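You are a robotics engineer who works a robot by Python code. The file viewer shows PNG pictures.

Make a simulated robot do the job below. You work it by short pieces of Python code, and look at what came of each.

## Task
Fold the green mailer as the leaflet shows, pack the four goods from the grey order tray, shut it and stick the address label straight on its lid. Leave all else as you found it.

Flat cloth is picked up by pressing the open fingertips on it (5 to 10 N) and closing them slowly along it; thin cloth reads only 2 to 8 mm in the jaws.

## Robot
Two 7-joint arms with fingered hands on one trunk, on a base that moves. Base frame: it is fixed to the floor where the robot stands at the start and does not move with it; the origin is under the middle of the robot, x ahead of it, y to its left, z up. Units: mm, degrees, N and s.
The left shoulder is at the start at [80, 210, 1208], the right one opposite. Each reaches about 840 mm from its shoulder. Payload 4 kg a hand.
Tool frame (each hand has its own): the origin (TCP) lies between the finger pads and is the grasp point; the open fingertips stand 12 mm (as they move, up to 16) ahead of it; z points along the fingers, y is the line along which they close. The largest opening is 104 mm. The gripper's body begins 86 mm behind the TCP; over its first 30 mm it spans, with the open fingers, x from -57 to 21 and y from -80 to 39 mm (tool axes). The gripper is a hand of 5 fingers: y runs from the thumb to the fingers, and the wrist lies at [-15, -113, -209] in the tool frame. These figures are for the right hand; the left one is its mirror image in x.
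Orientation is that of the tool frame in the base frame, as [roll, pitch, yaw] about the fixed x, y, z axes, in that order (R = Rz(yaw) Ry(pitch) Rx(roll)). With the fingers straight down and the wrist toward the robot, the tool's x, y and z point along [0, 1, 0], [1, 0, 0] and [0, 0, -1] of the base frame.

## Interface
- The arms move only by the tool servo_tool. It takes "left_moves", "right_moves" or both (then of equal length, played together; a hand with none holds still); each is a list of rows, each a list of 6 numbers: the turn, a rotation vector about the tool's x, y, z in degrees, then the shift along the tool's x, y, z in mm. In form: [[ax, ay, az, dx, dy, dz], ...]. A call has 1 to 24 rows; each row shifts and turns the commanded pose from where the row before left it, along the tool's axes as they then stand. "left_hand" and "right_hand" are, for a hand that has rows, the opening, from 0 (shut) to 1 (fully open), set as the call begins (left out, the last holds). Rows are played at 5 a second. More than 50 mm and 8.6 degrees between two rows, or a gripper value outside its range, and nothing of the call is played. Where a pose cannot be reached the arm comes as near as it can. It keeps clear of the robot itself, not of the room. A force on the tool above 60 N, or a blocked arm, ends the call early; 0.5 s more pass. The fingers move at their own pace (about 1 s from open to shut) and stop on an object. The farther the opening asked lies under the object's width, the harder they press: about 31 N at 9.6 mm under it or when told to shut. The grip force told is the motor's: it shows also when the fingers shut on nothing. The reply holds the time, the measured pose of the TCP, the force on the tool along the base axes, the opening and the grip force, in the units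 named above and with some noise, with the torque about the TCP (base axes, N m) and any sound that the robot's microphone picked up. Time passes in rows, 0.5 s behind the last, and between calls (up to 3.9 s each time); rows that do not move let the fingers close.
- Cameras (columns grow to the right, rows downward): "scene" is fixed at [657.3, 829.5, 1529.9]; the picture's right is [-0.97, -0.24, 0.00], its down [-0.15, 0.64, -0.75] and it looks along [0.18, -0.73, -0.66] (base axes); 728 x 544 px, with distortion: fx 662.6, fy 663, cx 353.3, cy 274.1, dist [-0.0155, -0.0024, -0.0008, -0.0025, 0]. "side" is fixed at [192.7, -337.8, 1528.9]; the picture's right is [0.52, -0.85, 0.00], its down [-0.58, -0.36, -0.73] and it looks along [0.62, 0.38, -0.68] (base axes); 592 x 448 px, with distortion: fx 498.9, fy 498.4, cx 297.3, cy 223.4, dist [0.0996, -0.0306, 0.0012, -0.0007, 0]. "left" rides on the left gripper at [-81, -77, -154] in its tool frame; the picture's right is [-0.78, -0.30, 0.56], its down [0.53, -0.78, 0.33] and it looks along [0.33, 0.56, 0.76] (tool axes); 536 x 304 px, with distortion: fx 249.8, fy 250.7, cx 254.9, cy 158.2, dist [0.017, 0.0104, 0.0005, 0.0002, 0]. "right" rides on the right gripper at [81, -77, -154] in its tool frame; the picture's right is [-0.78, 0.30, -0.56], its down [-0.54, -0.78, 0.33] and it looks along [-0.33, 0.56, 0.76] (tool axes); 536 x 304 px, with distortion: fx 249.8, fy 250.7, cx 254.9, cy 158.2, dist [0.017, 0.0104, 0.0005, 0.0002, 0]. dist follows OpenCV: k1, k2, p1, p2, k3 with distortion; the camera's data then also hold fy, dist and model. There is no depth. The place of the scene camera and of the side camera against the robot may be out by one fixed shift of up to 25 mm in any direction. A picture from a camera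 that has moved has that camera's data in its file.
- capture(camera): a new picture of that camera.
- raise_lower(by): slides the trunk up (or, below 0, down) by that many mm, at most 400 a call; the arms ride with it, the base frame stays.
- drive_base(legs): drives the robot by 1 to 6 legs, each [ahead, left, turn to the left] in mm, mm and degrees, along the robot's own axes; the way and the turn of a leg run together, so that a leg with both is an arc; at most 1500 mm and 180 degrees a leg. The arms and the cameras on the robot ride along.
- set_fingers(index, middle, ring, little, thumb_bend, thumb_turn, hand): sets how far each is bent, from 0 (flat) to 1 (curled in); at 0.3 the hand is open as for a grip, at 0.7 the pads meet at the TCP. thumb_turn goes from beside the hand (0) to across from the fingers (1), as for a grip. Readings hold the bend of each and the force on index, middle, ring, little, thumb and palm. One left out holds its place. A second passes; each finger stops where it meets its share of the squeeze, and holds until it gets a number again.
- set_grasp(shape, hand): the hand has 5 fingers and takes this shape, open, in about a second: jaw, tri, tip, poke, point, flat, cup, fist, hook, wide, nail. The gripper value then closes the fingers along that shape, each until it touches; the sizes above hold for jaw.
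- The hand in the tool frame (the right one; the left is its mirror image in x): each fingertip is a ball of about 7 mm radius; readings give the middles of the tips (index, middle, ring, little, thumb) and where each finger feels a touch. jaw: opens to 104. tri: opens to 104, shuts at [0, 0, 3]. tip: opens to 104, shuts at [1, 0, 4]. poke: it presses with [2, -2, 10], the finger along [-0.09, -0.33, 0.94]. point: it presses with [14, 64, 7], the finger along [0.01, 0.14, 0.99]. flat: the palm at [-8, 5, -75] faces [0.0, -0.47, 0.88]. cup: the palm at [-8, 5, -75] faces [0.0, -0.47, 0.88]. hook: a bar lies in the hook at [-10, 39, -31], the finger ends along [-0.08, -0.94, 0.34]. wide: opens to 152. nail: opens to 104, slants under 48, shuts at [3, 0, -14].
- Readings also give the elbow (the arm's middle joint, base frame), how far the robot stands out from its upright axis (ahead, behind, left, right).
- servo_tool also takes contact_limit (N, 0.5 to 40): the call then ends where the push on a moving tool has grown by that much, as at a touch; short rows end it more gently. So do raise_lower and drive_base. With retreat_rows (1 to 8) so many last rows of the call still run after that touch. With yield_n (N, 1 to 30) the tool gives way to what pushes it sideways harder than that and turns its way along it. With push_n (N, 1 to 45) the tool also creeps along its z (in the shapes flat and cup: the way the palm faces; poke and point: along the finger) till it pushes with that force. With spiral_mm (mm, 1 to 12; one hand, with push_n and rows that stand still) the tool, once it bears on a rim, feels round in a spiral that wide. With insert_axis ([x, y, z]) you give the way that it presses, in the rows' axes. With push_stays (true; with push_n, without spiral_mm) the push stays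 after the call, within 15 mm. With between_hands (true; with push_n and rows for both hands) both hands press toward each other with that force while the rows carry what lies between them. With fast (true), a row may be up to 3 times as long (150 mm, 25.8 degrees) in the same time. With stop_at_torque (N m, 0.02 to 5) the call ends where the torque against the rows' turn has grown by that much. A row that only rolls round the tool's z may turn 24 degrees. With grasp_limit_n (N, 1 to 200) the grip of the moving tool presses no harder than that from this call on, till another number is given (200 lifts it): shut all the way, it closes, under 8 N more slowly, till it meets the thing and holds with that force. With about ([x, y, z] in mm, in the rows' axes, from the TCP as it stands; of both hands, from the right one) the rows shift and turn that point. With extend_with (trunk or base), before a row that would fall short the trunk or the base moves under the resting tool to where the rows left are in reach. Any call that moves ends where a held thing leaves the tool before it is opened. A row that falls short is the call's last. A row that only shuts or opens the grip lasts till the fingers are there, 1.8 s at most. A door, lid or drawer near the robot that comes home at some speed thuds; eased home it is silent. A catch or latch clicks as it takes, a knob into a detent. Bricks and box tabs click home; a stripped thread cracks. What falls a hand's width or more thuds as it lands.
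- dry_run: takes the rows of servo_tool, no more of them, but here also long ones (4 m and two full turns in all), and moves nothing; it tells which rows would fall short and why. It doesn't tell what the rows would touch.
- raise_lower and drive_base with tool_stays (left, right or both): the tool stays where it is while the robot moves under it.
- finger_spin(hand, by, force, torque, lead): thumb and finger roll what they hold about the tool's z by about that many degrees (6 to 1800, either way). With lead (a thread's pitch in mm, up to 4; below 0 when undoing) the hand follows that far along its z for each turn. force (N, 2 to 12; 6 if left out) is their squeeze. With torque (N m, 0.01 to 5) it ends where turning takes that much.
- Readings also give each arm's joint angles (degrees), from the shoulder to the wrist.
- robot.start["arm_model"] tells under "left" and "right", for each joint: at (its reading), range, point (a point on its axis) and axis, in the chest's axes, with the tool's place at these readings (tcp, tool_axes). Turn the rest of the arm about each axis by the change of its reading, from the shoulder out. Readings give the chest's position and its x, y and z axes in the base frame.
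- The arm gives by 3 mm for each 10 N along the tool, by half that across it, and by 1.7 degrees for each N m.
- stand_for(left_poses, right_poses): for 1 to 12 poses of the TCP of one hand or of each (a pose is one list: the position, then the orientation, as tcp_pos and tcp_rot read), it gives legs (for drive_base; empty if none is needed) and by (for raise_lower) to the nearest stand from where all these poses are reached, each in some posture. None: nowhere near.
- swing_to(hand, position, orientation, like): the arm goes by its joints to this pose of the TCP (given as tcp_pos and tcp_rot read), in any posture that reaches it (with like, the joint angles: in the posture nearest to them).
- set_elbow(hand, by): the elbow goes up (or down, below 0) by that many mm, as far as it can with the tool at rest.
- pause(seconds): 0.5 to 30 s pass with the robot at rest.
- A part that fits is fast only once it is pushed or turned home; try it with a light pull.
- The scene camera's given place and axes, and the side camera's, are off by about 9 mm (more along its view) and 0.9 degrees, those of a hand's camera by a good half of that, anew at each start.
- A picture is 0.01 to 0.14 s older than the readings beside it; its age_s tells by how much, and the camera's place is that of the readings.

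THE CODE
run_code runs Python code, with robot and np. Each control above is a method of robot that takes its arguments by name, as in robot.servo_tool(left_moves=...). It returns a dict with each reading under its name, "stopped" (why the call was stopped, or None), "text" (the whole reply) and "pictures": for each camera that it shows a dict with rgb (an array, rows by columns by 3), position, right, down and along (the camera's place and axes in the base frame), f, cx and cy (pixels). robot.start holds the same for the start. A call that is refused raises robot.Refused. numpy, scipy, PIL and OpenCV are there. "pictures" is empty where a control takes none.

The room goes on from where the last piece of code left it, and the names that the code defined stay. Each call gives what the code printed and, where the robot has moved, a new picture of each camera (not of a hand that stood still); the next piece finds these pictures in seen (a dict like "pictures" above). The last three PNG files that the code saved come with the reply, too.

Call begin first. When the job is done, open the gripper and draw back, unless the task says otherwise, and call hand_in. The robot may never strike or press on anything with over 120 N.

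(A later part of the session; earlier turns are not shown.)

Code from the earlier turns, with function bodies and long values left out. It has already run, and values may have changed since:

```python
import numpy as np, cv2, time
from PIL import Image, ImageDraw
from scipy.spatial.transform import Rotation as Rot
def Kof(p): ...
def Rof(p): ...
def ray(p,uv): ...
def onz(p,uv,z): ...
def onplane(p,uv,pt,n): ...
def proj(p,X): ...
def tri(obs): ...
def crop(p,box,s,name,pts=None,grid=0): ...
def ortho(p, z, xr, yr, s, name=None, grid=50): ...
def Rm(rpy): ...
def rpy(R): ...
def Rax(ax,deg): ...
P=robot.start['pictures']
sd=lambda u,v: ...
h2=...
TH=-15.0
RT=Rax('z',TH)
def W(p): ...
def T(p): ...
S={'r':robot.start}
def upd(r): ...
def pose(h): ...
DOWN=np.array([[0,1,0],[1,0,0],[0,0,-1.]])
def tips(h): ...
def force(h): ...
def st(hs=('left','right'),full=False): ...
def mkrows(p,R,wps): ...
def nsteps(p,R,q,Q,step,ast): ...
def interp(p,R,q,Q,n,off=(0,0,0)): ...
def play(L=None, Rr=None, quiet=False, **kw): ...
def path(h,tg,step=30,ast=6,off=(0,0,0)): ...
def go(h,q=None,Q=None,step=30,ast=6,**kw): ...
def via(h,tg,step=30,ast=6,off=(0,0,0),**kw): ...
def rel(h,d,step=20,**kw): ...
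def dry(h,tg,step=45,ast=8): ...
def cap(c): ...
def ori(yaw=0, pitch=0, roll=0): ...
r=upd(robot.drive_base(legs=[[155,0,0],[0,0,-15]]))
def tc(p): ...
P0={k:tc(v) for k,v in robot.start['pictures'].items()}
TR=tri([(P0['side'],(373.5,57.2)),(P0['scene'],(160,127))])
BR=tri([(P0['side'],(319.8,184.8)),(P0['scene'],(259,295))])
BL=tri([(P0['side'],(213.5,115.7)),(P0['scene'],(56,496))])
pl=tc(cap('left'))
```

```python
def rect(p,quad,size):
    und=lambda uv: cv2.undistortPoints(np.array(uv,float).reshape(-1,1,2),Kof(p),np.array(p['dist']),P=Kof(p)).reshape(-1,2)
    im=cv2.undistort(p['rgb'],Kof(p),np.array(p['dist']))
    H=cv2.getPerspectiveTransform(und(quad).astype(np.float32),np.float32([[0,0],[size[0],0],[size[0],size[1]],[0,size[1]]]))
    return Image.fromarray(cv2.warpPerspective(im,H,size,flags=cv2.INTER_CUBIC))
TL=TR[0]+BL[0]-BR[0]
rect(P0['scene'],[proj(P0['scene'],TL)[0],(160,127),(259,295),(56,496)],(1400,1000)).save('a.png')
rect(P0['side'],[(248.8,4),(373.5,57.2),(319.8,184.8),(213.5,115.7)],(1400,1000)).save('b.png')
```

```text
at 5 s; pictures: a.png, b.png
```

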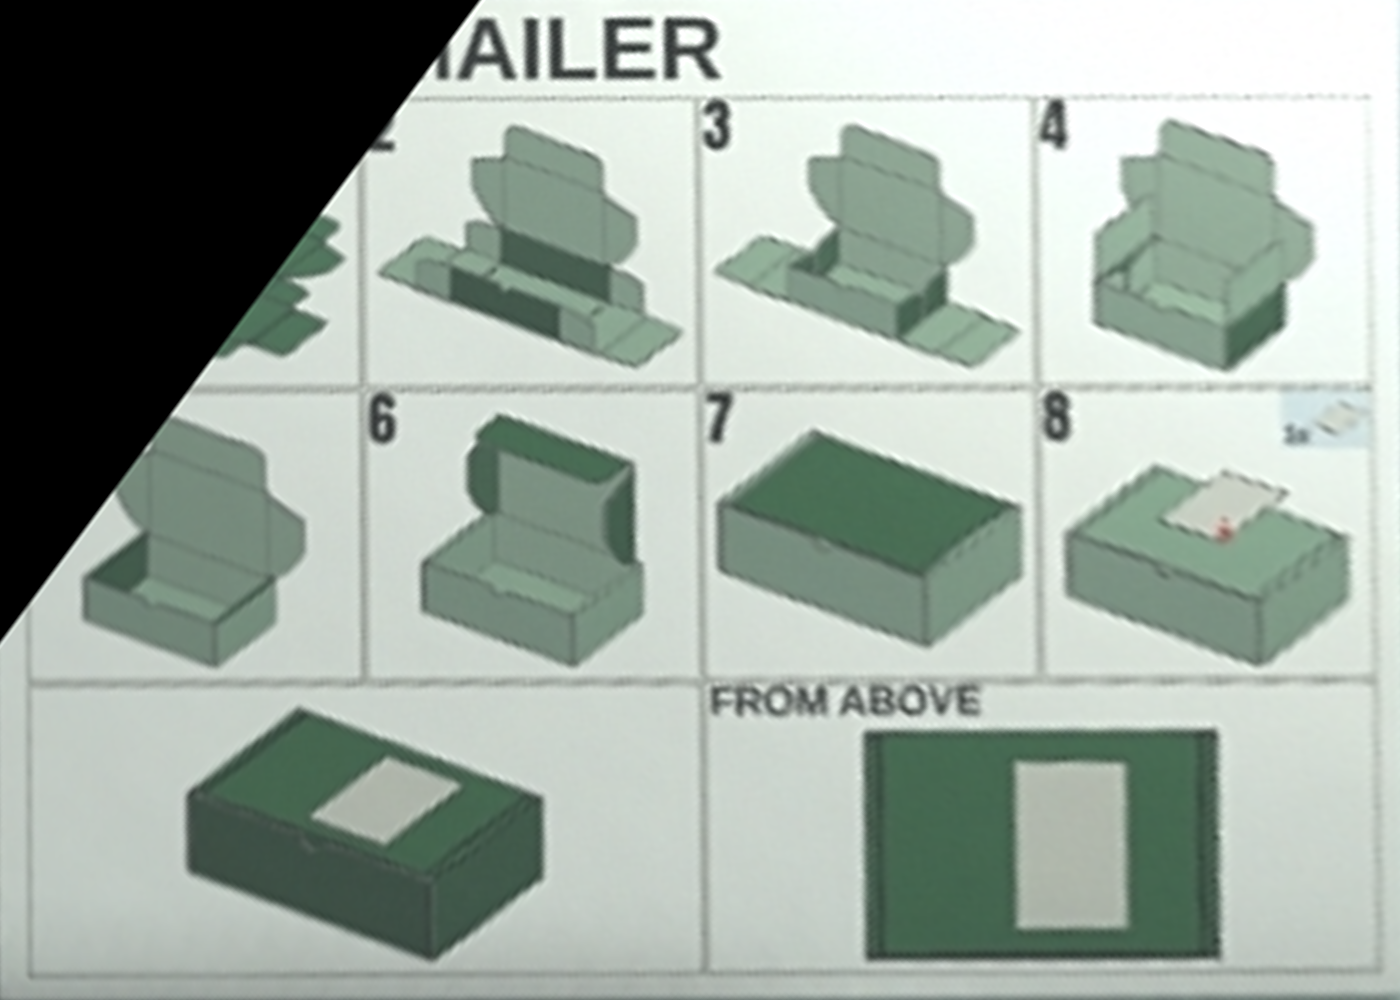

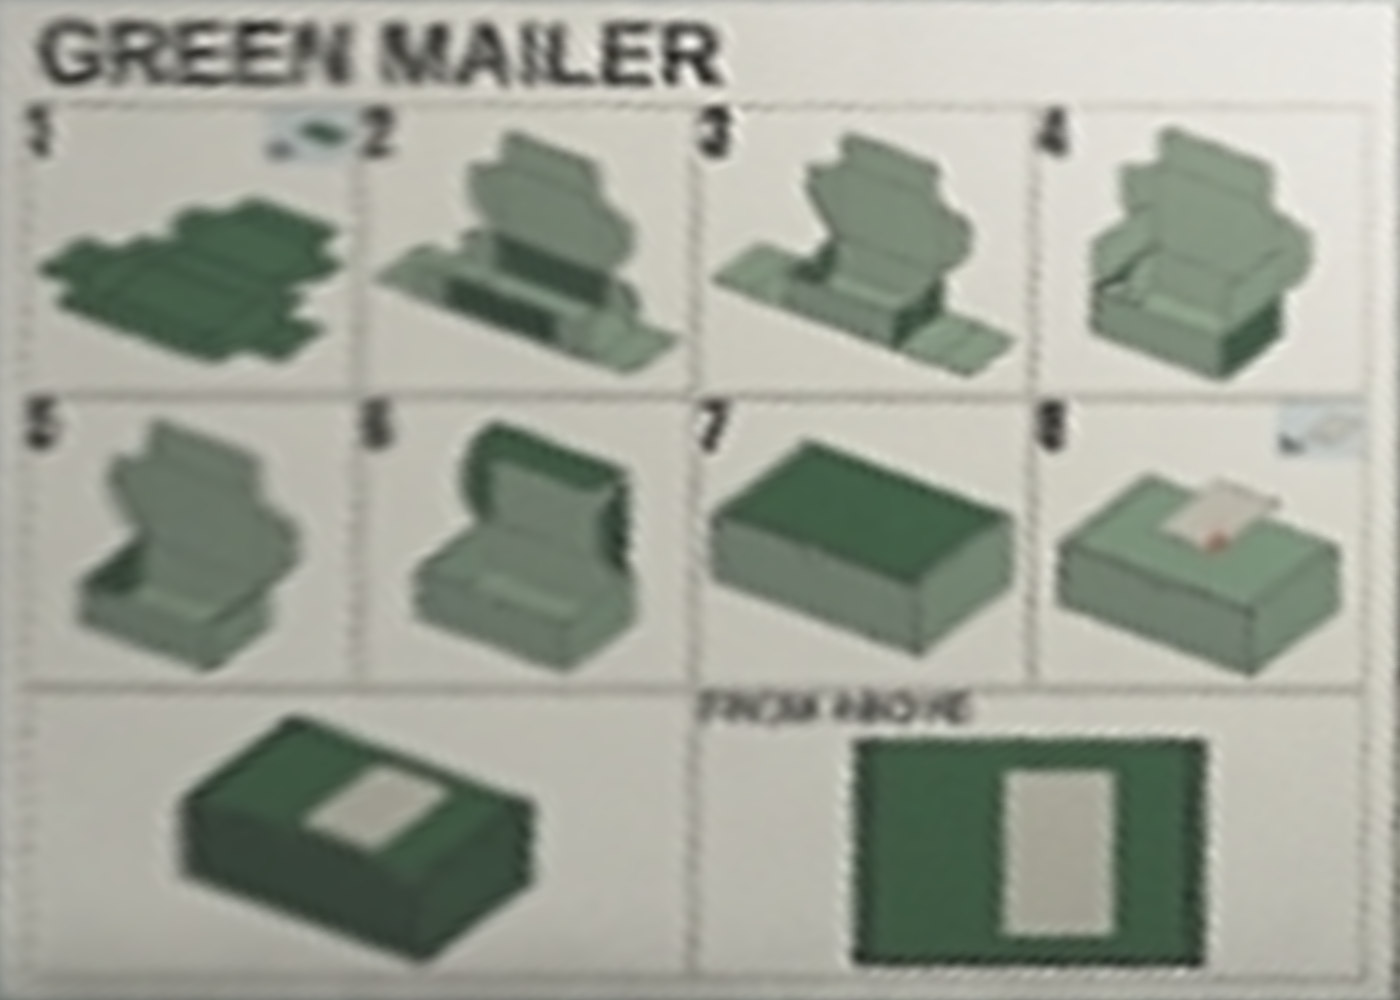

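```python
via('left',[((760,400,1100),ori(0,0,0))])
ims=[];shp={}
for s,w in [('jaw',0.0),('nail',0.4),('nail',0.0),('poke',None),('point',None),('flat',None),('hook',None),('tip',0.0)]:
    r=upd(robot.set_grasp(shape=s,hand='left'))
    if w is not None: r=upd(robot.servo_tool(left_moves=[[0]*6]*2,left_hand=w,grasp_limit_n=10))
    print(s,w,r['left_bend'],r['left_fingertips'],r['left_gripper_width'],r['left_tcp_pos'])
    p=tc(cap('scene')); shp[(s,w)]=(p,r)
    ims.append(crop(p,(320,40,560,260),1.6,None,pts=tips('left')))
def sheet(ims,nc,name):
    w=max(i.width for i in ims);h=max(i.height for i in ims);nr=(len(ims)+nc-1)//nc
    o=Image.new('RGB',(w*nc,h*nr))
    for k,i in enumerate(ims): o.paste(i,((k%nc)*w,(k//nc)*h))
    o.save(name)
sheet(ims,4,'a.png')
```

```text
jaw 0.0 [0.7, 0.71, 0.71, 0.71, 0.71, 1.0] [[-6.5, 3.9, 4.6], [10.6, 2.6, 4.5], [26.6, 4.0, 0.4], [42.2, 5.6, -12.1], [0.4, -4.4, 2.2]] 0.0 [838.1, 191.3, 1100.8]
nail 0.4 [0.64, 0.93, 0.95, 0.96, 0.41, 1.0] [[-0.9, 27.9, -14.2], [8.7, -4.1, -47.2], [25.0, -7.2, -55.1], [35.4, -8.1, -61.9], [-0.4, -29.1, -14.9]] 42.0 [838.1, 191.3, 1100.8]
nail 0.0 [0.76, 0.94, 0.96, 0.97, 0.5, 1.0] [[-4.0, 4.4, -13.2], [8.8, -4.2, -48.0], [25.2, -7.0, -57.3], [35.5, -8.3, -62.7], [-2.0, -7.5, -14.8]] 0.0 [838.1, 191.3, 1100.8]
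poke None [0.7, 0.92, 0.92, 0.93, 1.0, 0.91] [[-2.4, 2.9, 4.7], [9.4, -3.3, -45.9], [25.1, -6.9, -50.2], [37.5, -8.1, -57.2], [-12.6, 1.3, -37.4]] 0.0 [838.0, 191.4, 1100.9]
point None [0.25, 0.96, 0.96, 0.96, 1.0, 0.57] [[-13.8, 63.9, 1.2], [8.6, -7.9, -51.7], [25.0, -11.4, -57.4], [36.9, -11.1, -60.4], [-18.6, 33.4, -27.6]] 0.0 [838.0, 191.3, 1100.9]
flat None [0.02, 0.04, 0.08, 0.12, 0.33, 0.11] [[-11.5, 93.8, -20.5], [10.8, 100.2, -12.1], [31.0, 88.2, -14.7], [55.3, 69.0, -29.0], [-43.2, 55.9, -47.3]] 0.0 [838.2, 191.3, 1100.6]
hook None [0.55, 0.48, 0.56, 0.61, 0.76, 0.16] [[-7.8, 36.6, -14.8], [10.6, 41.3, -7.5], [27.9, 32.7, -15.3], [46.8, 25.9, -26.2], [-47.5, 50.0, -42.2]] 39.8 [838.1, 191.3, 1100.8]
tip 0.0 [0.7, 0.94, 0.96, 0.97, 0.7, 1.0] [[-2.0, 3.3, 4.6], [8.9, -3.2, -48.3], [25.3, -7.5, -56.0], [36.5, -8.0, -61.6], [0.5, -7.2, 4.0]] 0.1 [838.1, 191.3, 1100.8]
at 30 s; pictures: scene, left, side, a.png
```

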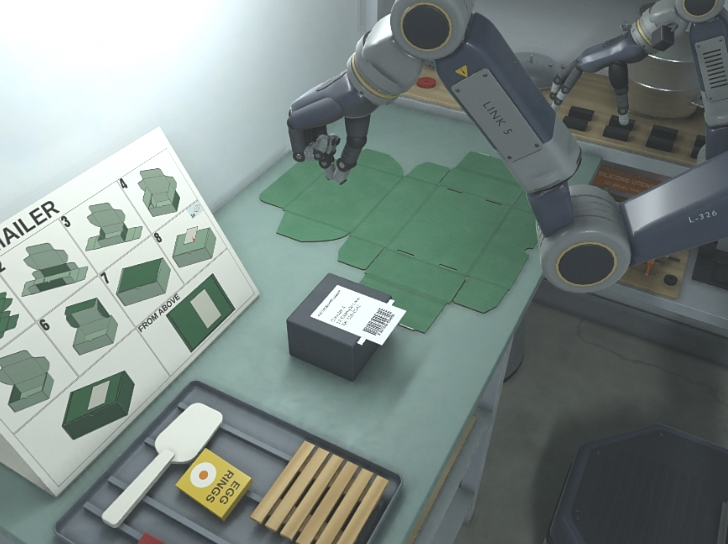

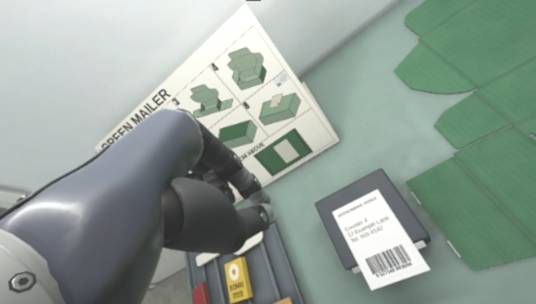

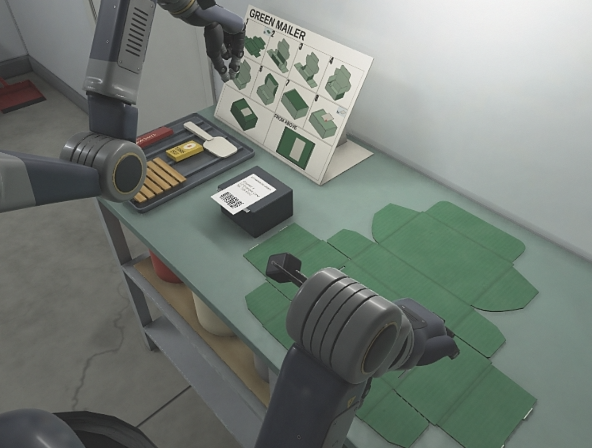

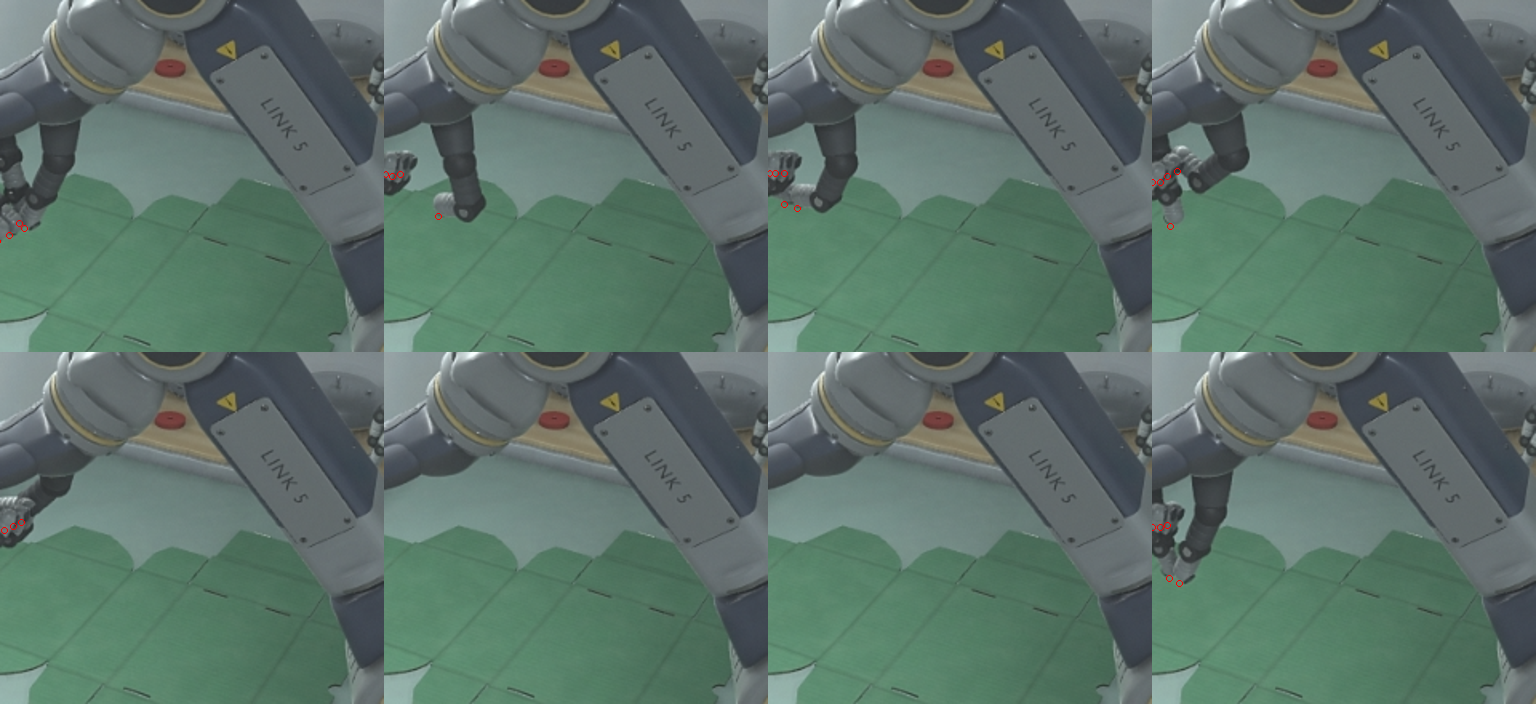

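```python
ims=[]
for k,(p,r) in shp.items():
    ims.append(crop(p,(240,60,400,200),2.4,None))
sheet(ims,4,'a.png')
```

```text
at 30 s; pictures: a.png
```

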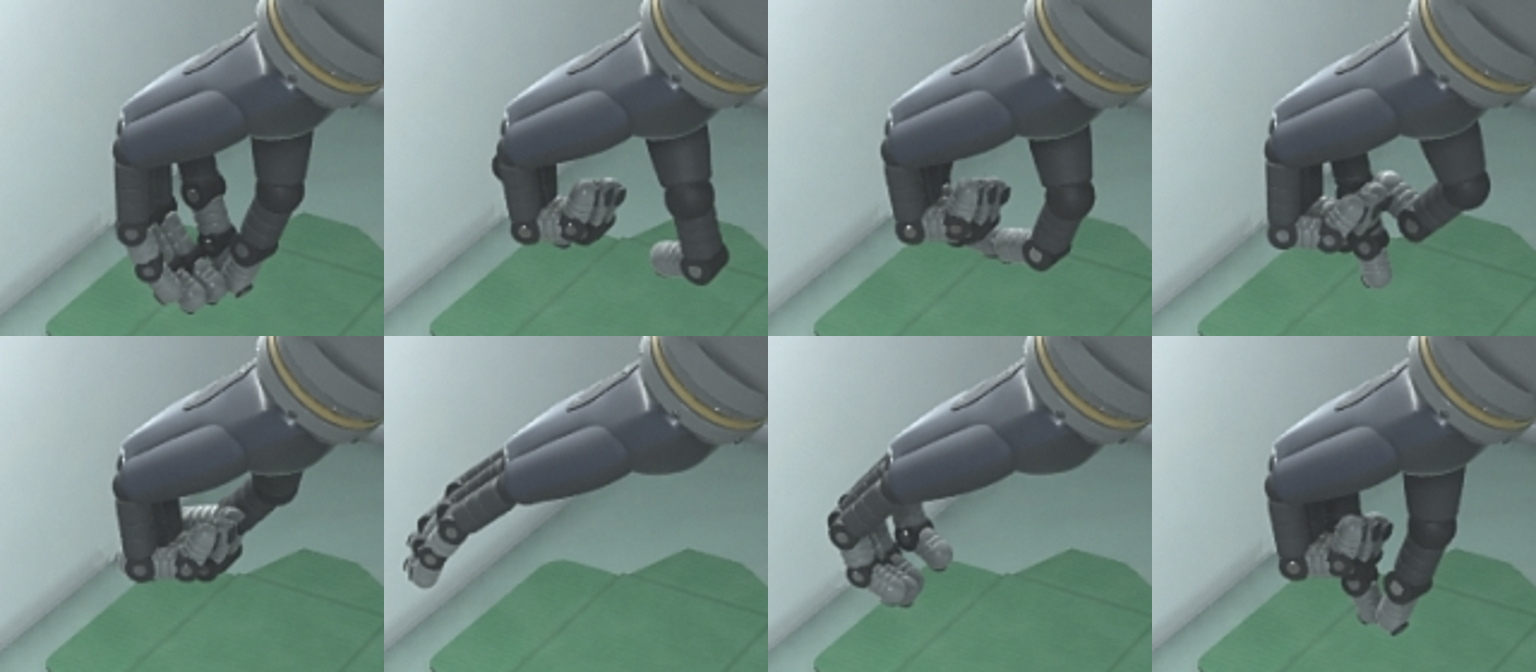

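```python
upd(robot.set_grasp(shape='poke',hand='left'))
via('left',[((640,350,1000),ori()),((640,350,840),ori())])
st('left',True)
r=rel('left',(0,0,-72),step=3,contact_limit=2.5)
print(r['text'])
st('left',True)
r=upd(robot.pause(seconds=1)); st('left',True)
```

```text
L p [640.3 347.6 840. ] rot [ 0.1 -0.2 -0.1] F [-0.7  0.2  0.2] w 0.1 ff [0.0, 0.0, 0.0, 0.0, 0.0, 0.0]
   j [18.9, 13.1, 2.3, 100.4, 12.4, -78.4, -20.1] elbow [278.1 265.2 910.3] 
   tips [[641.9, 345.7, 837.1], [636.7, 356.7, 886.8], [632.8, 372.0, 895.1], [631.7, 384.5, 900.9], [637.1, 341.2, 881.3]]
stopped: stopped in row 18 (left hand): the force on the tool changed by as much as was asked; the commanded pose now lies on the row's line, as far along as the tool got
t: 39.0
left_tcp_pos: [708.9, 171.0, 790.5]
left_tcp_rot: [179.8, -0.1, 74.9]
left_wrist_force: [0.0, -0.3, 0.2]
left_torque: [-0.03, 0.05, 0.01]
left_gripper_width: 0.1
left_finger_force: 0.1
left_shape: poke
left_bend: [0.71, 0.93, 0.95, 0.96, 1.0, 1.0]
left_finger forces: [0.0, 0.0, 0.1, 0.0, 0.1, 0.0]
left_fingertips: [[-3.0, -1.1, 1.4], [9.2, -3.4, -46.8], [24.5, -7.3, -55.1], [37.0, -8.4, -60.9], [-6.3, -3.0, -41.3]]
left_joint angles: [18.8, 9.5, 2.4, 94.5, 13.1, -69.1, -22.2]
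left_elbow: [318.4, 182.0, 910.9]
right_tcp_pos: [514.7, -275.3, 987.0]
right_tcp_rot: [-179.9, 0.1, 75.0]
right_wrist_force: [-0.3, -0.7, 0.1]
right_torque: [-0.01, -0.01, 0.01]
right_gripper_width: 103.4
right_finger_force: 0.0
right_shape: jaw
right_bend: [0.3, 0.3, 0.3, 0.3, 0.3, 0.97]
right_finger forces: [0.0, 0.1, 0.0, 0.0, 0.0, 0.1]
right_fingertips: [[6.1, 58.4, 2.7], [-10.9, 59.5, 3.7], [-27.8, 58.9, 0.2], [-43.4, 56.7, -19.3], [-0.4, -58.6, 2.0]]
right_joint angles: [-1.8, 23.1, -4.2, 128.5, -2.3, -114.8, 4.5]
right_elbow: [274.7, -250.0, 925.4]
left joints allow a turn about the tool's z of: [170.0, -190.0]
trunk travel left (down, up): [-583.0, 257.0]
robot x, y, heading: [154.8, -0.5, -14.9]
stands out: [533.0, 270.0, 371.0, 276.0]
chest position: [156.7, -0.1, 1207.6]
chest axes: [[0.966, -0.2584, -0.002], [0.2584, 0.966, -0.0003], [0.002, -0.0003, 1.0]]
stopped in row 18 (left hand): the force on the tool changed by as much as was asked; the commanded pose now lies on the row's line, as far along as the tool got
STOPPED: stopped in row 18 (left hand): the force on the tool changed by as much as was asked; the commanded pose now lies on the row's line, as far along as the tool got
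L p [640.5 348.7 790.5] rot [ 0.1 -0.2 -0.1] F [ 0.1 -0.3  0.2] w 0.1 ff [0.0, 0.0, 0.1, 0.0, 0.1, 0.0]
   j [18.8, 9.5, 2.4, 94.5, 13.1, -69.1, -22.2] elbow [260.4 258.2 910.9] 
   tips [[639.4, 345.7, 789.1], [636.9, 357.8, 837.3], [633.0, 373.1, 845.6], [631.9, 385.6, 851.4], [637.3, 342.3, 831.8]]
L p [640.4 348.7 790.7] rot [ 0.1 -0.2 -0.1] F [ 0.8  0.3 -0.7] w 0.1 ff [0.0, 0.0, 0.0, 0.0, 0.0, 0.0]
   j [18.8, 9.5, 2.4, 94.6, 13.1, -69.2, -22.2] elbow [260.4 258.2 910.9] 
   tips [[640.5, 345.3, 788.0], [636.8, 357.8, 837.5], [632.9, 373.1, 845.8], [631.8, 385.6, 851.6], [637.2, 342.4, 832.0]]
at 40 s; pictures: scene, left, side
```

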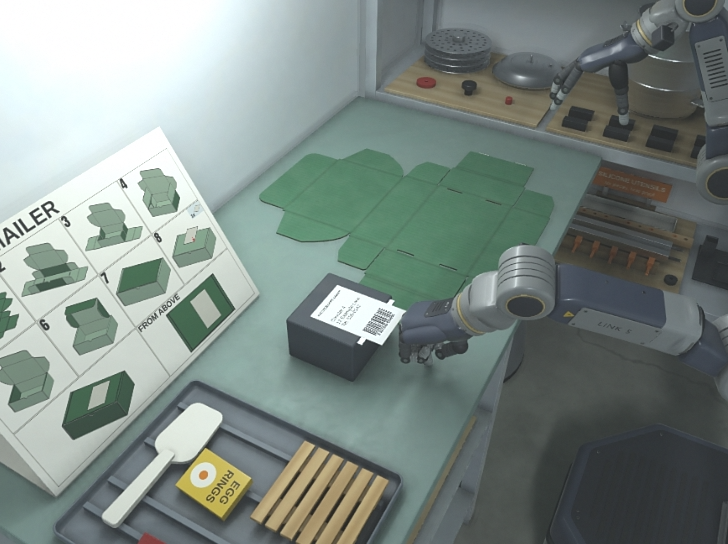

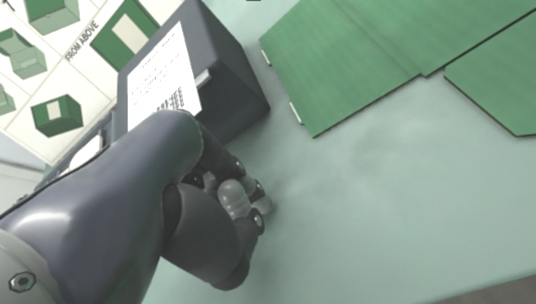

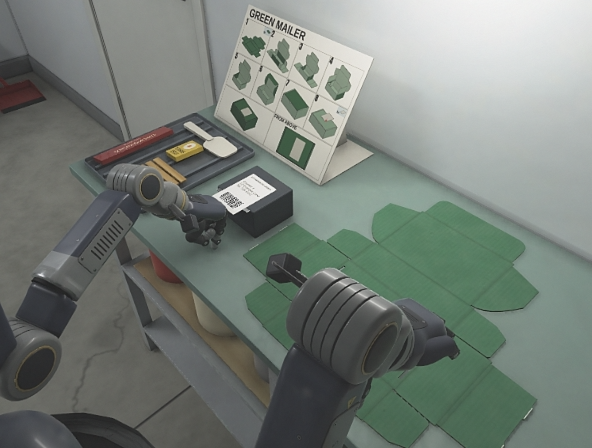

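```python
def probe(h,d,n,fi=0):
    for i in range(n):
        p,R=pose(h)
        r=upd(robot.servo_tool(**{h+'_moves':[[0,0,0]+[float(x) for x in R.T@np.array(d,float)]]+[[0]*6]*3}))
        print(pose(h)[0],'tip',tips(h)[fi],'F',force(h),r[h+'_finger forces'])
        if r['stopped'] or np.linalg.norm(force(h))>8: break
rel('left',(-15,0,3))
probe('left',(0,0,-1),8)
pA=tc(cap('left')); rA=S['r']
via('left',[((625,340,860),ori()),((720,100,860),ori()),((720,100,797),ori())])
probe('left',(0,0,-1),10)
```

```text
[625.2 349.2 792.5] tip [625.3 345.8 789.8] F [ 0.1 -0.7 -0.5] [0.0, 0.0, 0.0, 0.2, 0.0, 0.0]
[625.1 348.4 791.2] tip [625.2 345.  788.5] F [ 0.9 -0.5  0. ] [0.1, 0.0, 0.0, 0.1, 0.0, 0.0]
[625.1 348.2 791.5] tip [625.2 344.8 788.8] F [0.8 0.4 0.7] [0.2, 0.1, 0.0, 0.1, 0.1, 0.0]
[625.1 347.5 791.1] tip [623.8 345.9 788.2] F [0.3 0.8 1.6] [1.3, 0.0, 0.1, 0.1, 0.0, 0.0]
[624.9 347.2 791.3] tip [625.2 345.5 787.5] F [-2.5  0.4  3.9] [3.6, 0.0, 0.0, 0.1, 0.1, 0.0]
[625.  347.1 791.4] tip [625.2 345.4 787.6] F [-1.8  0.2  6.3] [6.1, 0.0, 0.1, 0.1, 0.0, 0.0]
[626.4 348.5 791.2] tip [626.7 346.8 787.4] F [-2.3 -0.9  7.9] [7.4, 0.1, 0.0, 0.0, 0.0, 0.0]
[719.4  99.1 793.8] tip [719.6  97.3 790. ] F [-0.5 -0.8  4.8] [4.0, 0.0, 0.1, 0.1, 0.0, 0.1]
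[717.8  99.1 793.9] tip [718.   97.3 790.1] F [-1.6  0.8  7. ] [6.7, 0.0, 0.0, 0.1, 0.0, 0.0]
[718.1  99.  793.7] tip [718.3  97.3 789.9] F [-2.8  1.1  9.4] [8.9, 0.1, 0.0, 0.0, 0.0, 0.0]
at 54 s; pictures: scene, left, side
```

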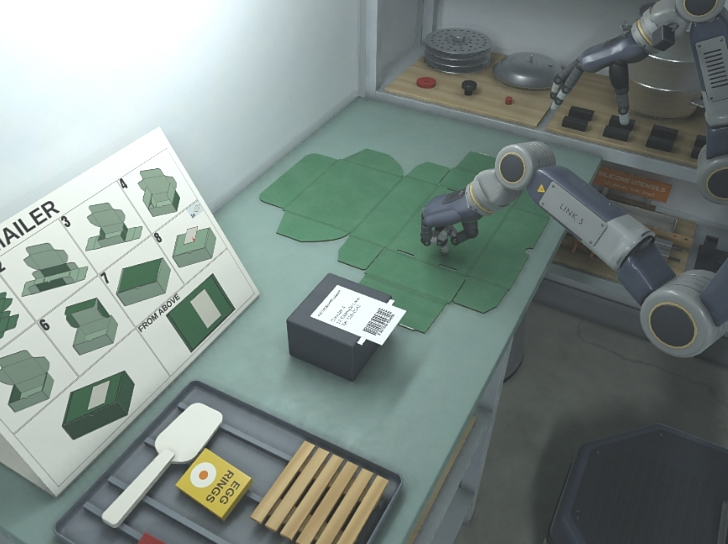

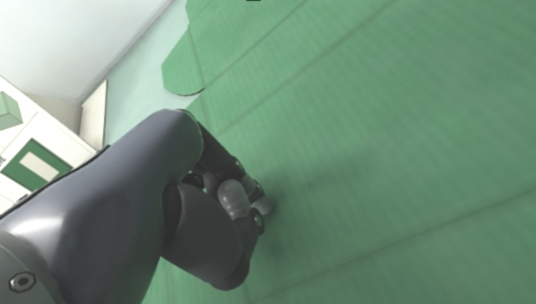

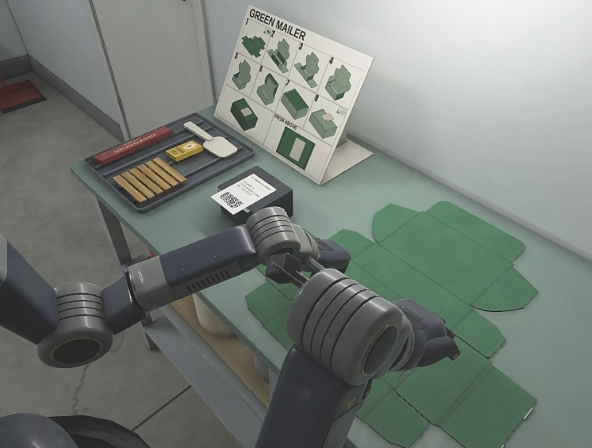

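```python
h3=r'''
def cmdpose(h):
    p,R=pose(h); F=force(h)
    if np.linalg.norm(F)<2: return p,R
    return p-R@(np.array([.15,.15,.3])*(R.T@F)),R
def play(L=None,Rr=None,quiet=False,hold=0,**kw):
    rows={}
    for h,w in (('left',L),('right',Rr)):
        if w: rows[h]=mkrows(*cmdpose(h),w)
    n=max(len(v) for v in rows.values())+hold
    for h in rows: rows[h]+= [[0.]*6]*(n-len(rows[h]))
    for i in range(0,n,24):
        r=upd(robot.servo_tool(**{h+'_moves':v[i:i+24] for h,v in rows.items()},**kw))
        for ln in r['text'].split('\n'):
            if any(w in ln.lower() for w in ('sound','click','thud','heard','short','crack','microphone')) and not ln.startswith('stopped'): print('  >>',ln)
        if r['stopped']:
            if not quiet: print('stopped:',r['stopped'])
            break
    return r
def path(h,tg,step=30,ast=6,off=(0,0,0)):
    p,R=cmdpose(h); out=[]
    for q,Q in tg:
        if Q is None: Q=R
        if q is None: q=p
        q=np.array(q,float); out+=interp(p,R,q,Q,nsteps(p,R,q,Q,step,ast),off); p,R=q,Q
    return out
def rel(h,d,step=20,**kw):
    p,R=cmdpose(h); return go(h,p+np.array(d,float),R,step,**kw)
'''
open('h3.py','w').write(h3); exec(h3)
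CAL=[]
def grab(c):
    upd(robot.pause(seconds=0.6))
    p=tc(cap(c)); CAL.append((c,p,S['r'])); return p
rel('left',(0,0,60))
ims=[]
for q,Q in [((700,130,900),ori()),((760,60,980),ori(-30,0,0)),((800,150,920),ori(-70,0,0)),((680,200,1000),ori(-20,-10,0)),((860,120,900),ori(0,0,0))]:
    via('left',[(q,Q)]); st('left',True); p=grab('left'); ims.append(crop(p,(0,0,536,304),1,None))
via('left',[((640,380,1050),ori())])
for q,Q in [((680,-60,900),ori()),((760,0,980),ori(30,0,0)),((780,-40,920),ori(60,0,0)),((860,-60,900),ori(0,0,0))]:
    via('right',[(q,Q)]); st('right',True); p=grab('right'); ims.append(crop(p,(0,0,536,304),1,None))
sheet(ims,3,'a.png')
```

```text
L p [699.2 132.2 899. ] rot [ 0.1 -0.2 -0.4] F [0.3 0.4 0. ] w 0.1 ff [0.1, 0.1, 0.1, 0.0, 0.0, 0.0]
   j [-7.7, 28.5, -11.3, 93.7, -6.1, -86.1, 17.4] elbow [357.2 237.2 934.1] 
   tips [[699.4, 130.5, 895.2], [695.7, 141.3, 945.8], [691.9, 156.6, 954.1], [690.9, 169.1, 959.9], [696.0, 125.8, 940.3]]
L p [761.5  58.7 981.7] rot [  0.1   0.4 -30.1] F [-0.5  0.7 -0.5] w 0.1 ff [0.0, 0.0, 0.1, 0.0, 0.0, 0.0]
   j [-9.1, 51.5, -10.9, 74.0, 15.2, -88.0, -6.9] elbow [ 452.2  217.8 1007.2] 
   tips [[760.8, 57.1, 977.9], [763.4, 68.1, 1028.5], [767.7, 83.3, 1036.9], [773.1, 94.6, 1042.7], [755.9, 54.5, 1023.0]]
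L p [798.4 152.4 918.8] rot [ -0.3  -0.3 -70.1] F [ 0.1 -0.5 -0.3] w 0.1 ff [0.0, 0.0, 0.0, 0.1, 0.1, 0.0]
   j [4.0, 61.4, -7.4, 41.0, 41.3, -87.5, -66.0] elbow [ 481.9  270.6 1048.2] 
   tips [[796.9, 151.7, 915.0], [806.1, 159.1, 965.5], [819.2, 168.0, 973.7], [830.6, 173.3, 979.5], [791.6, 153.4, 960.1]]
L p [ 680.7  197.8 1002.3] rot [  0.4  -9.9 -19.7] F [0.7 0.3 0.5] w 0.1 ff [0.0, 0.0, 0.0, 0.1, 0.0, 0.1]
   j [5.0, 31.7, -4.0, 109.5, 16.7, -95.3, -12.0] elbow [370.4 264.4 942.2] 
   tips [[680.9, 196.0, 998.6], [672.9, 210.0, 1047.9], [673.1, 226.1, 1055.5], [675.3, 238.6, 1061.1], [669.0, 195.0, 1042.4]]
L p [861.3 118.3 900.7] rot [-0.2  0.1 -0.5] F [0.2 0.6 0.3] w 0.1 ff [0.0, 0.0, 0.1, 0.0, 0.1, 0.0]
   j [-9.6, 56.5, -7.4, 46.4, -3.0, -66.5, 15.5] elbow [ 464.6  210.9 1022.3] 
   tips [[861.5, 116.5, 896.9], [858.1, 127.7, 947.5], [854.4, 143.0, 955.7], [853.4, 155.5, 961.5], [858.4, 112.1, 942.0]]
R p [677.  -60.9 898.5] rot [-0.1  0.1 -0. ] F [-0.4  0.6  0. ] w 103.6 ff [0.1, 0.0, 0.0, 0.1, 0.0, 0.0]
   j [-9.1, 24.9, -8.4, 99.0, -7.2, -88.1, 15.8] elbow [ 338.5 -156.9  928.4] 
   tips [[735.4, -54.8, 895.7], [736.5, -71.9, 894.7], [735.9, -88.7, 898.2], [733.8, -104.3, 917.8], [618.4, -61.3, 896.6]]
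R p [761.4  -0.2 982.5] rot [ 0.3 -0.2 29.9] F [-0.7 -0.2  0.2] w 103.6 ff [0.1, 0.0, 0.0, 0.0, 0.0, 0.1]
   j [-8.1, 50.3, -7.5, 75.9, 15.1, -89.2, -10.3] elbow [ 447.2 -145.  1002.8] 
   tips [[809.0, 34.2, 980.0], [818.4, 20.0, 979.0], [826.3, 5.0, 982.4], [832.2, -9.7, 1001.8], [710.8, -29.8, 980.3]]
R p [780.9 -40.3 920.6] rot [ 0.   0.1 60.1] F [ 0.5 -0.3  0. ] w 103.6 ff [0.0, 0.0, 0.0, 0.0, 0.0, 0.0]
   j [0.2, 53.5, -6.1, 56.0, 34.6, -86.4, -50.9] elbow [ 458.9 -174.8 1018.2] 
   tips [[804.7, 13.4, 917.8], [820.0, 5.9, 916.8], [834.4, -3.1, 920.3], [846.8, -12.7, 939.8], [752.1, -91.3, 918.7]]
R p [859.8 -59.6 900.8] rot [ 0.2 -0.1 -0. ] F [0.6 0.4 0.5] w 103.6 ff [0.0, 0.0, 0.0, 0.0, 0.0, 0.0]
   j [-7.7, 55.2, -6.3, 48.6, -2.7, -67.1, 13.3] elbow [ 461.6 -138.9 1021.5] 
   tips [[918.2, -53.5, 898.2], [919.3, -70.5, 897.2], [918.7, -87.4, 900.6], [916.5, -103.1, 920.0], [801.2, -60.0, 898.7]]
at 82 s; pictures: scene, right, left, side, a.png
```

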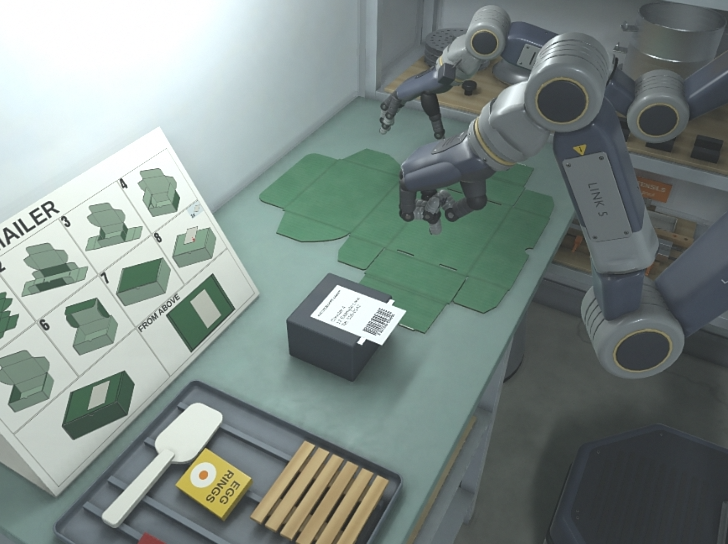

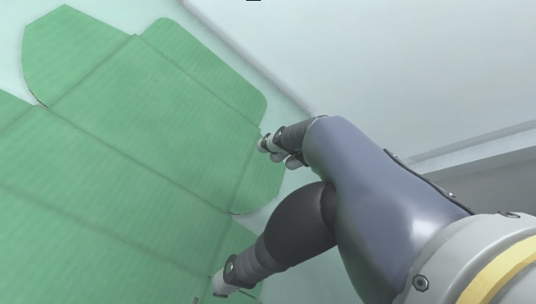

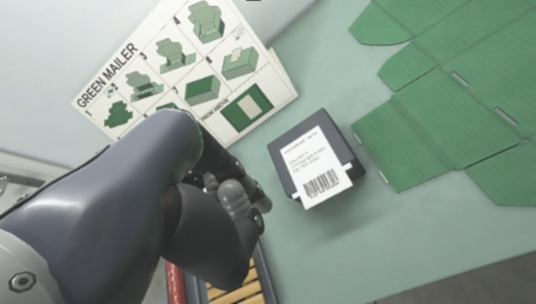

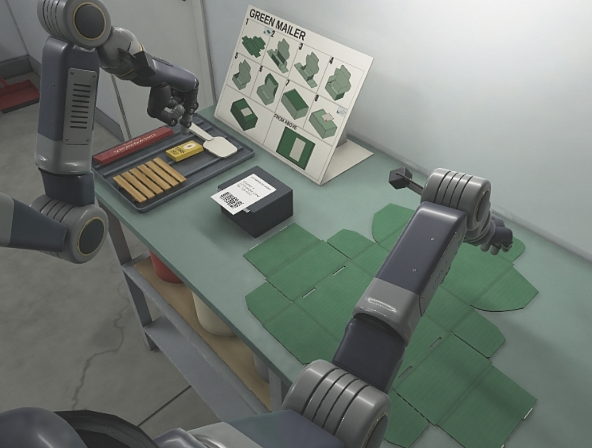

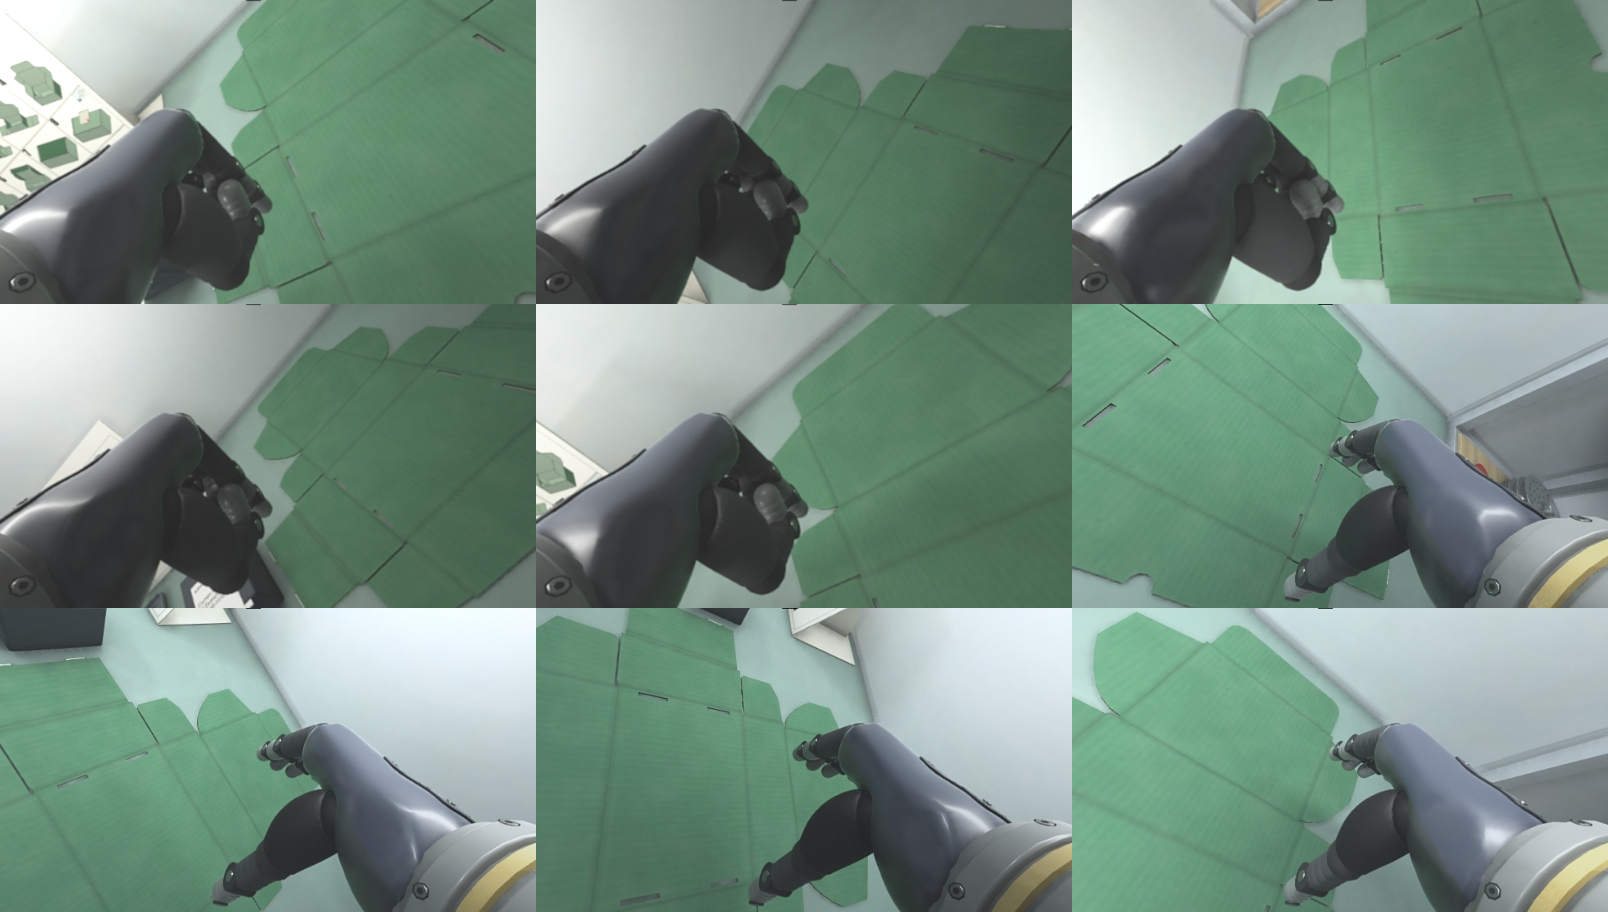

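```python
CAL.append(('left',tc(seen['left']),S['r']))
ortho(P0['side'],797,(540,1160),(-290,350),1.8,'a.png')
ims=[ortho(CAL[i][1],783,(540,1160),(-290,350),0.8,None,100) for i in (0,1,2,5,6,7)]
sheet(ims,3,'b.png')
```

```text
at 82 s; pictures: a.png, b.png
```

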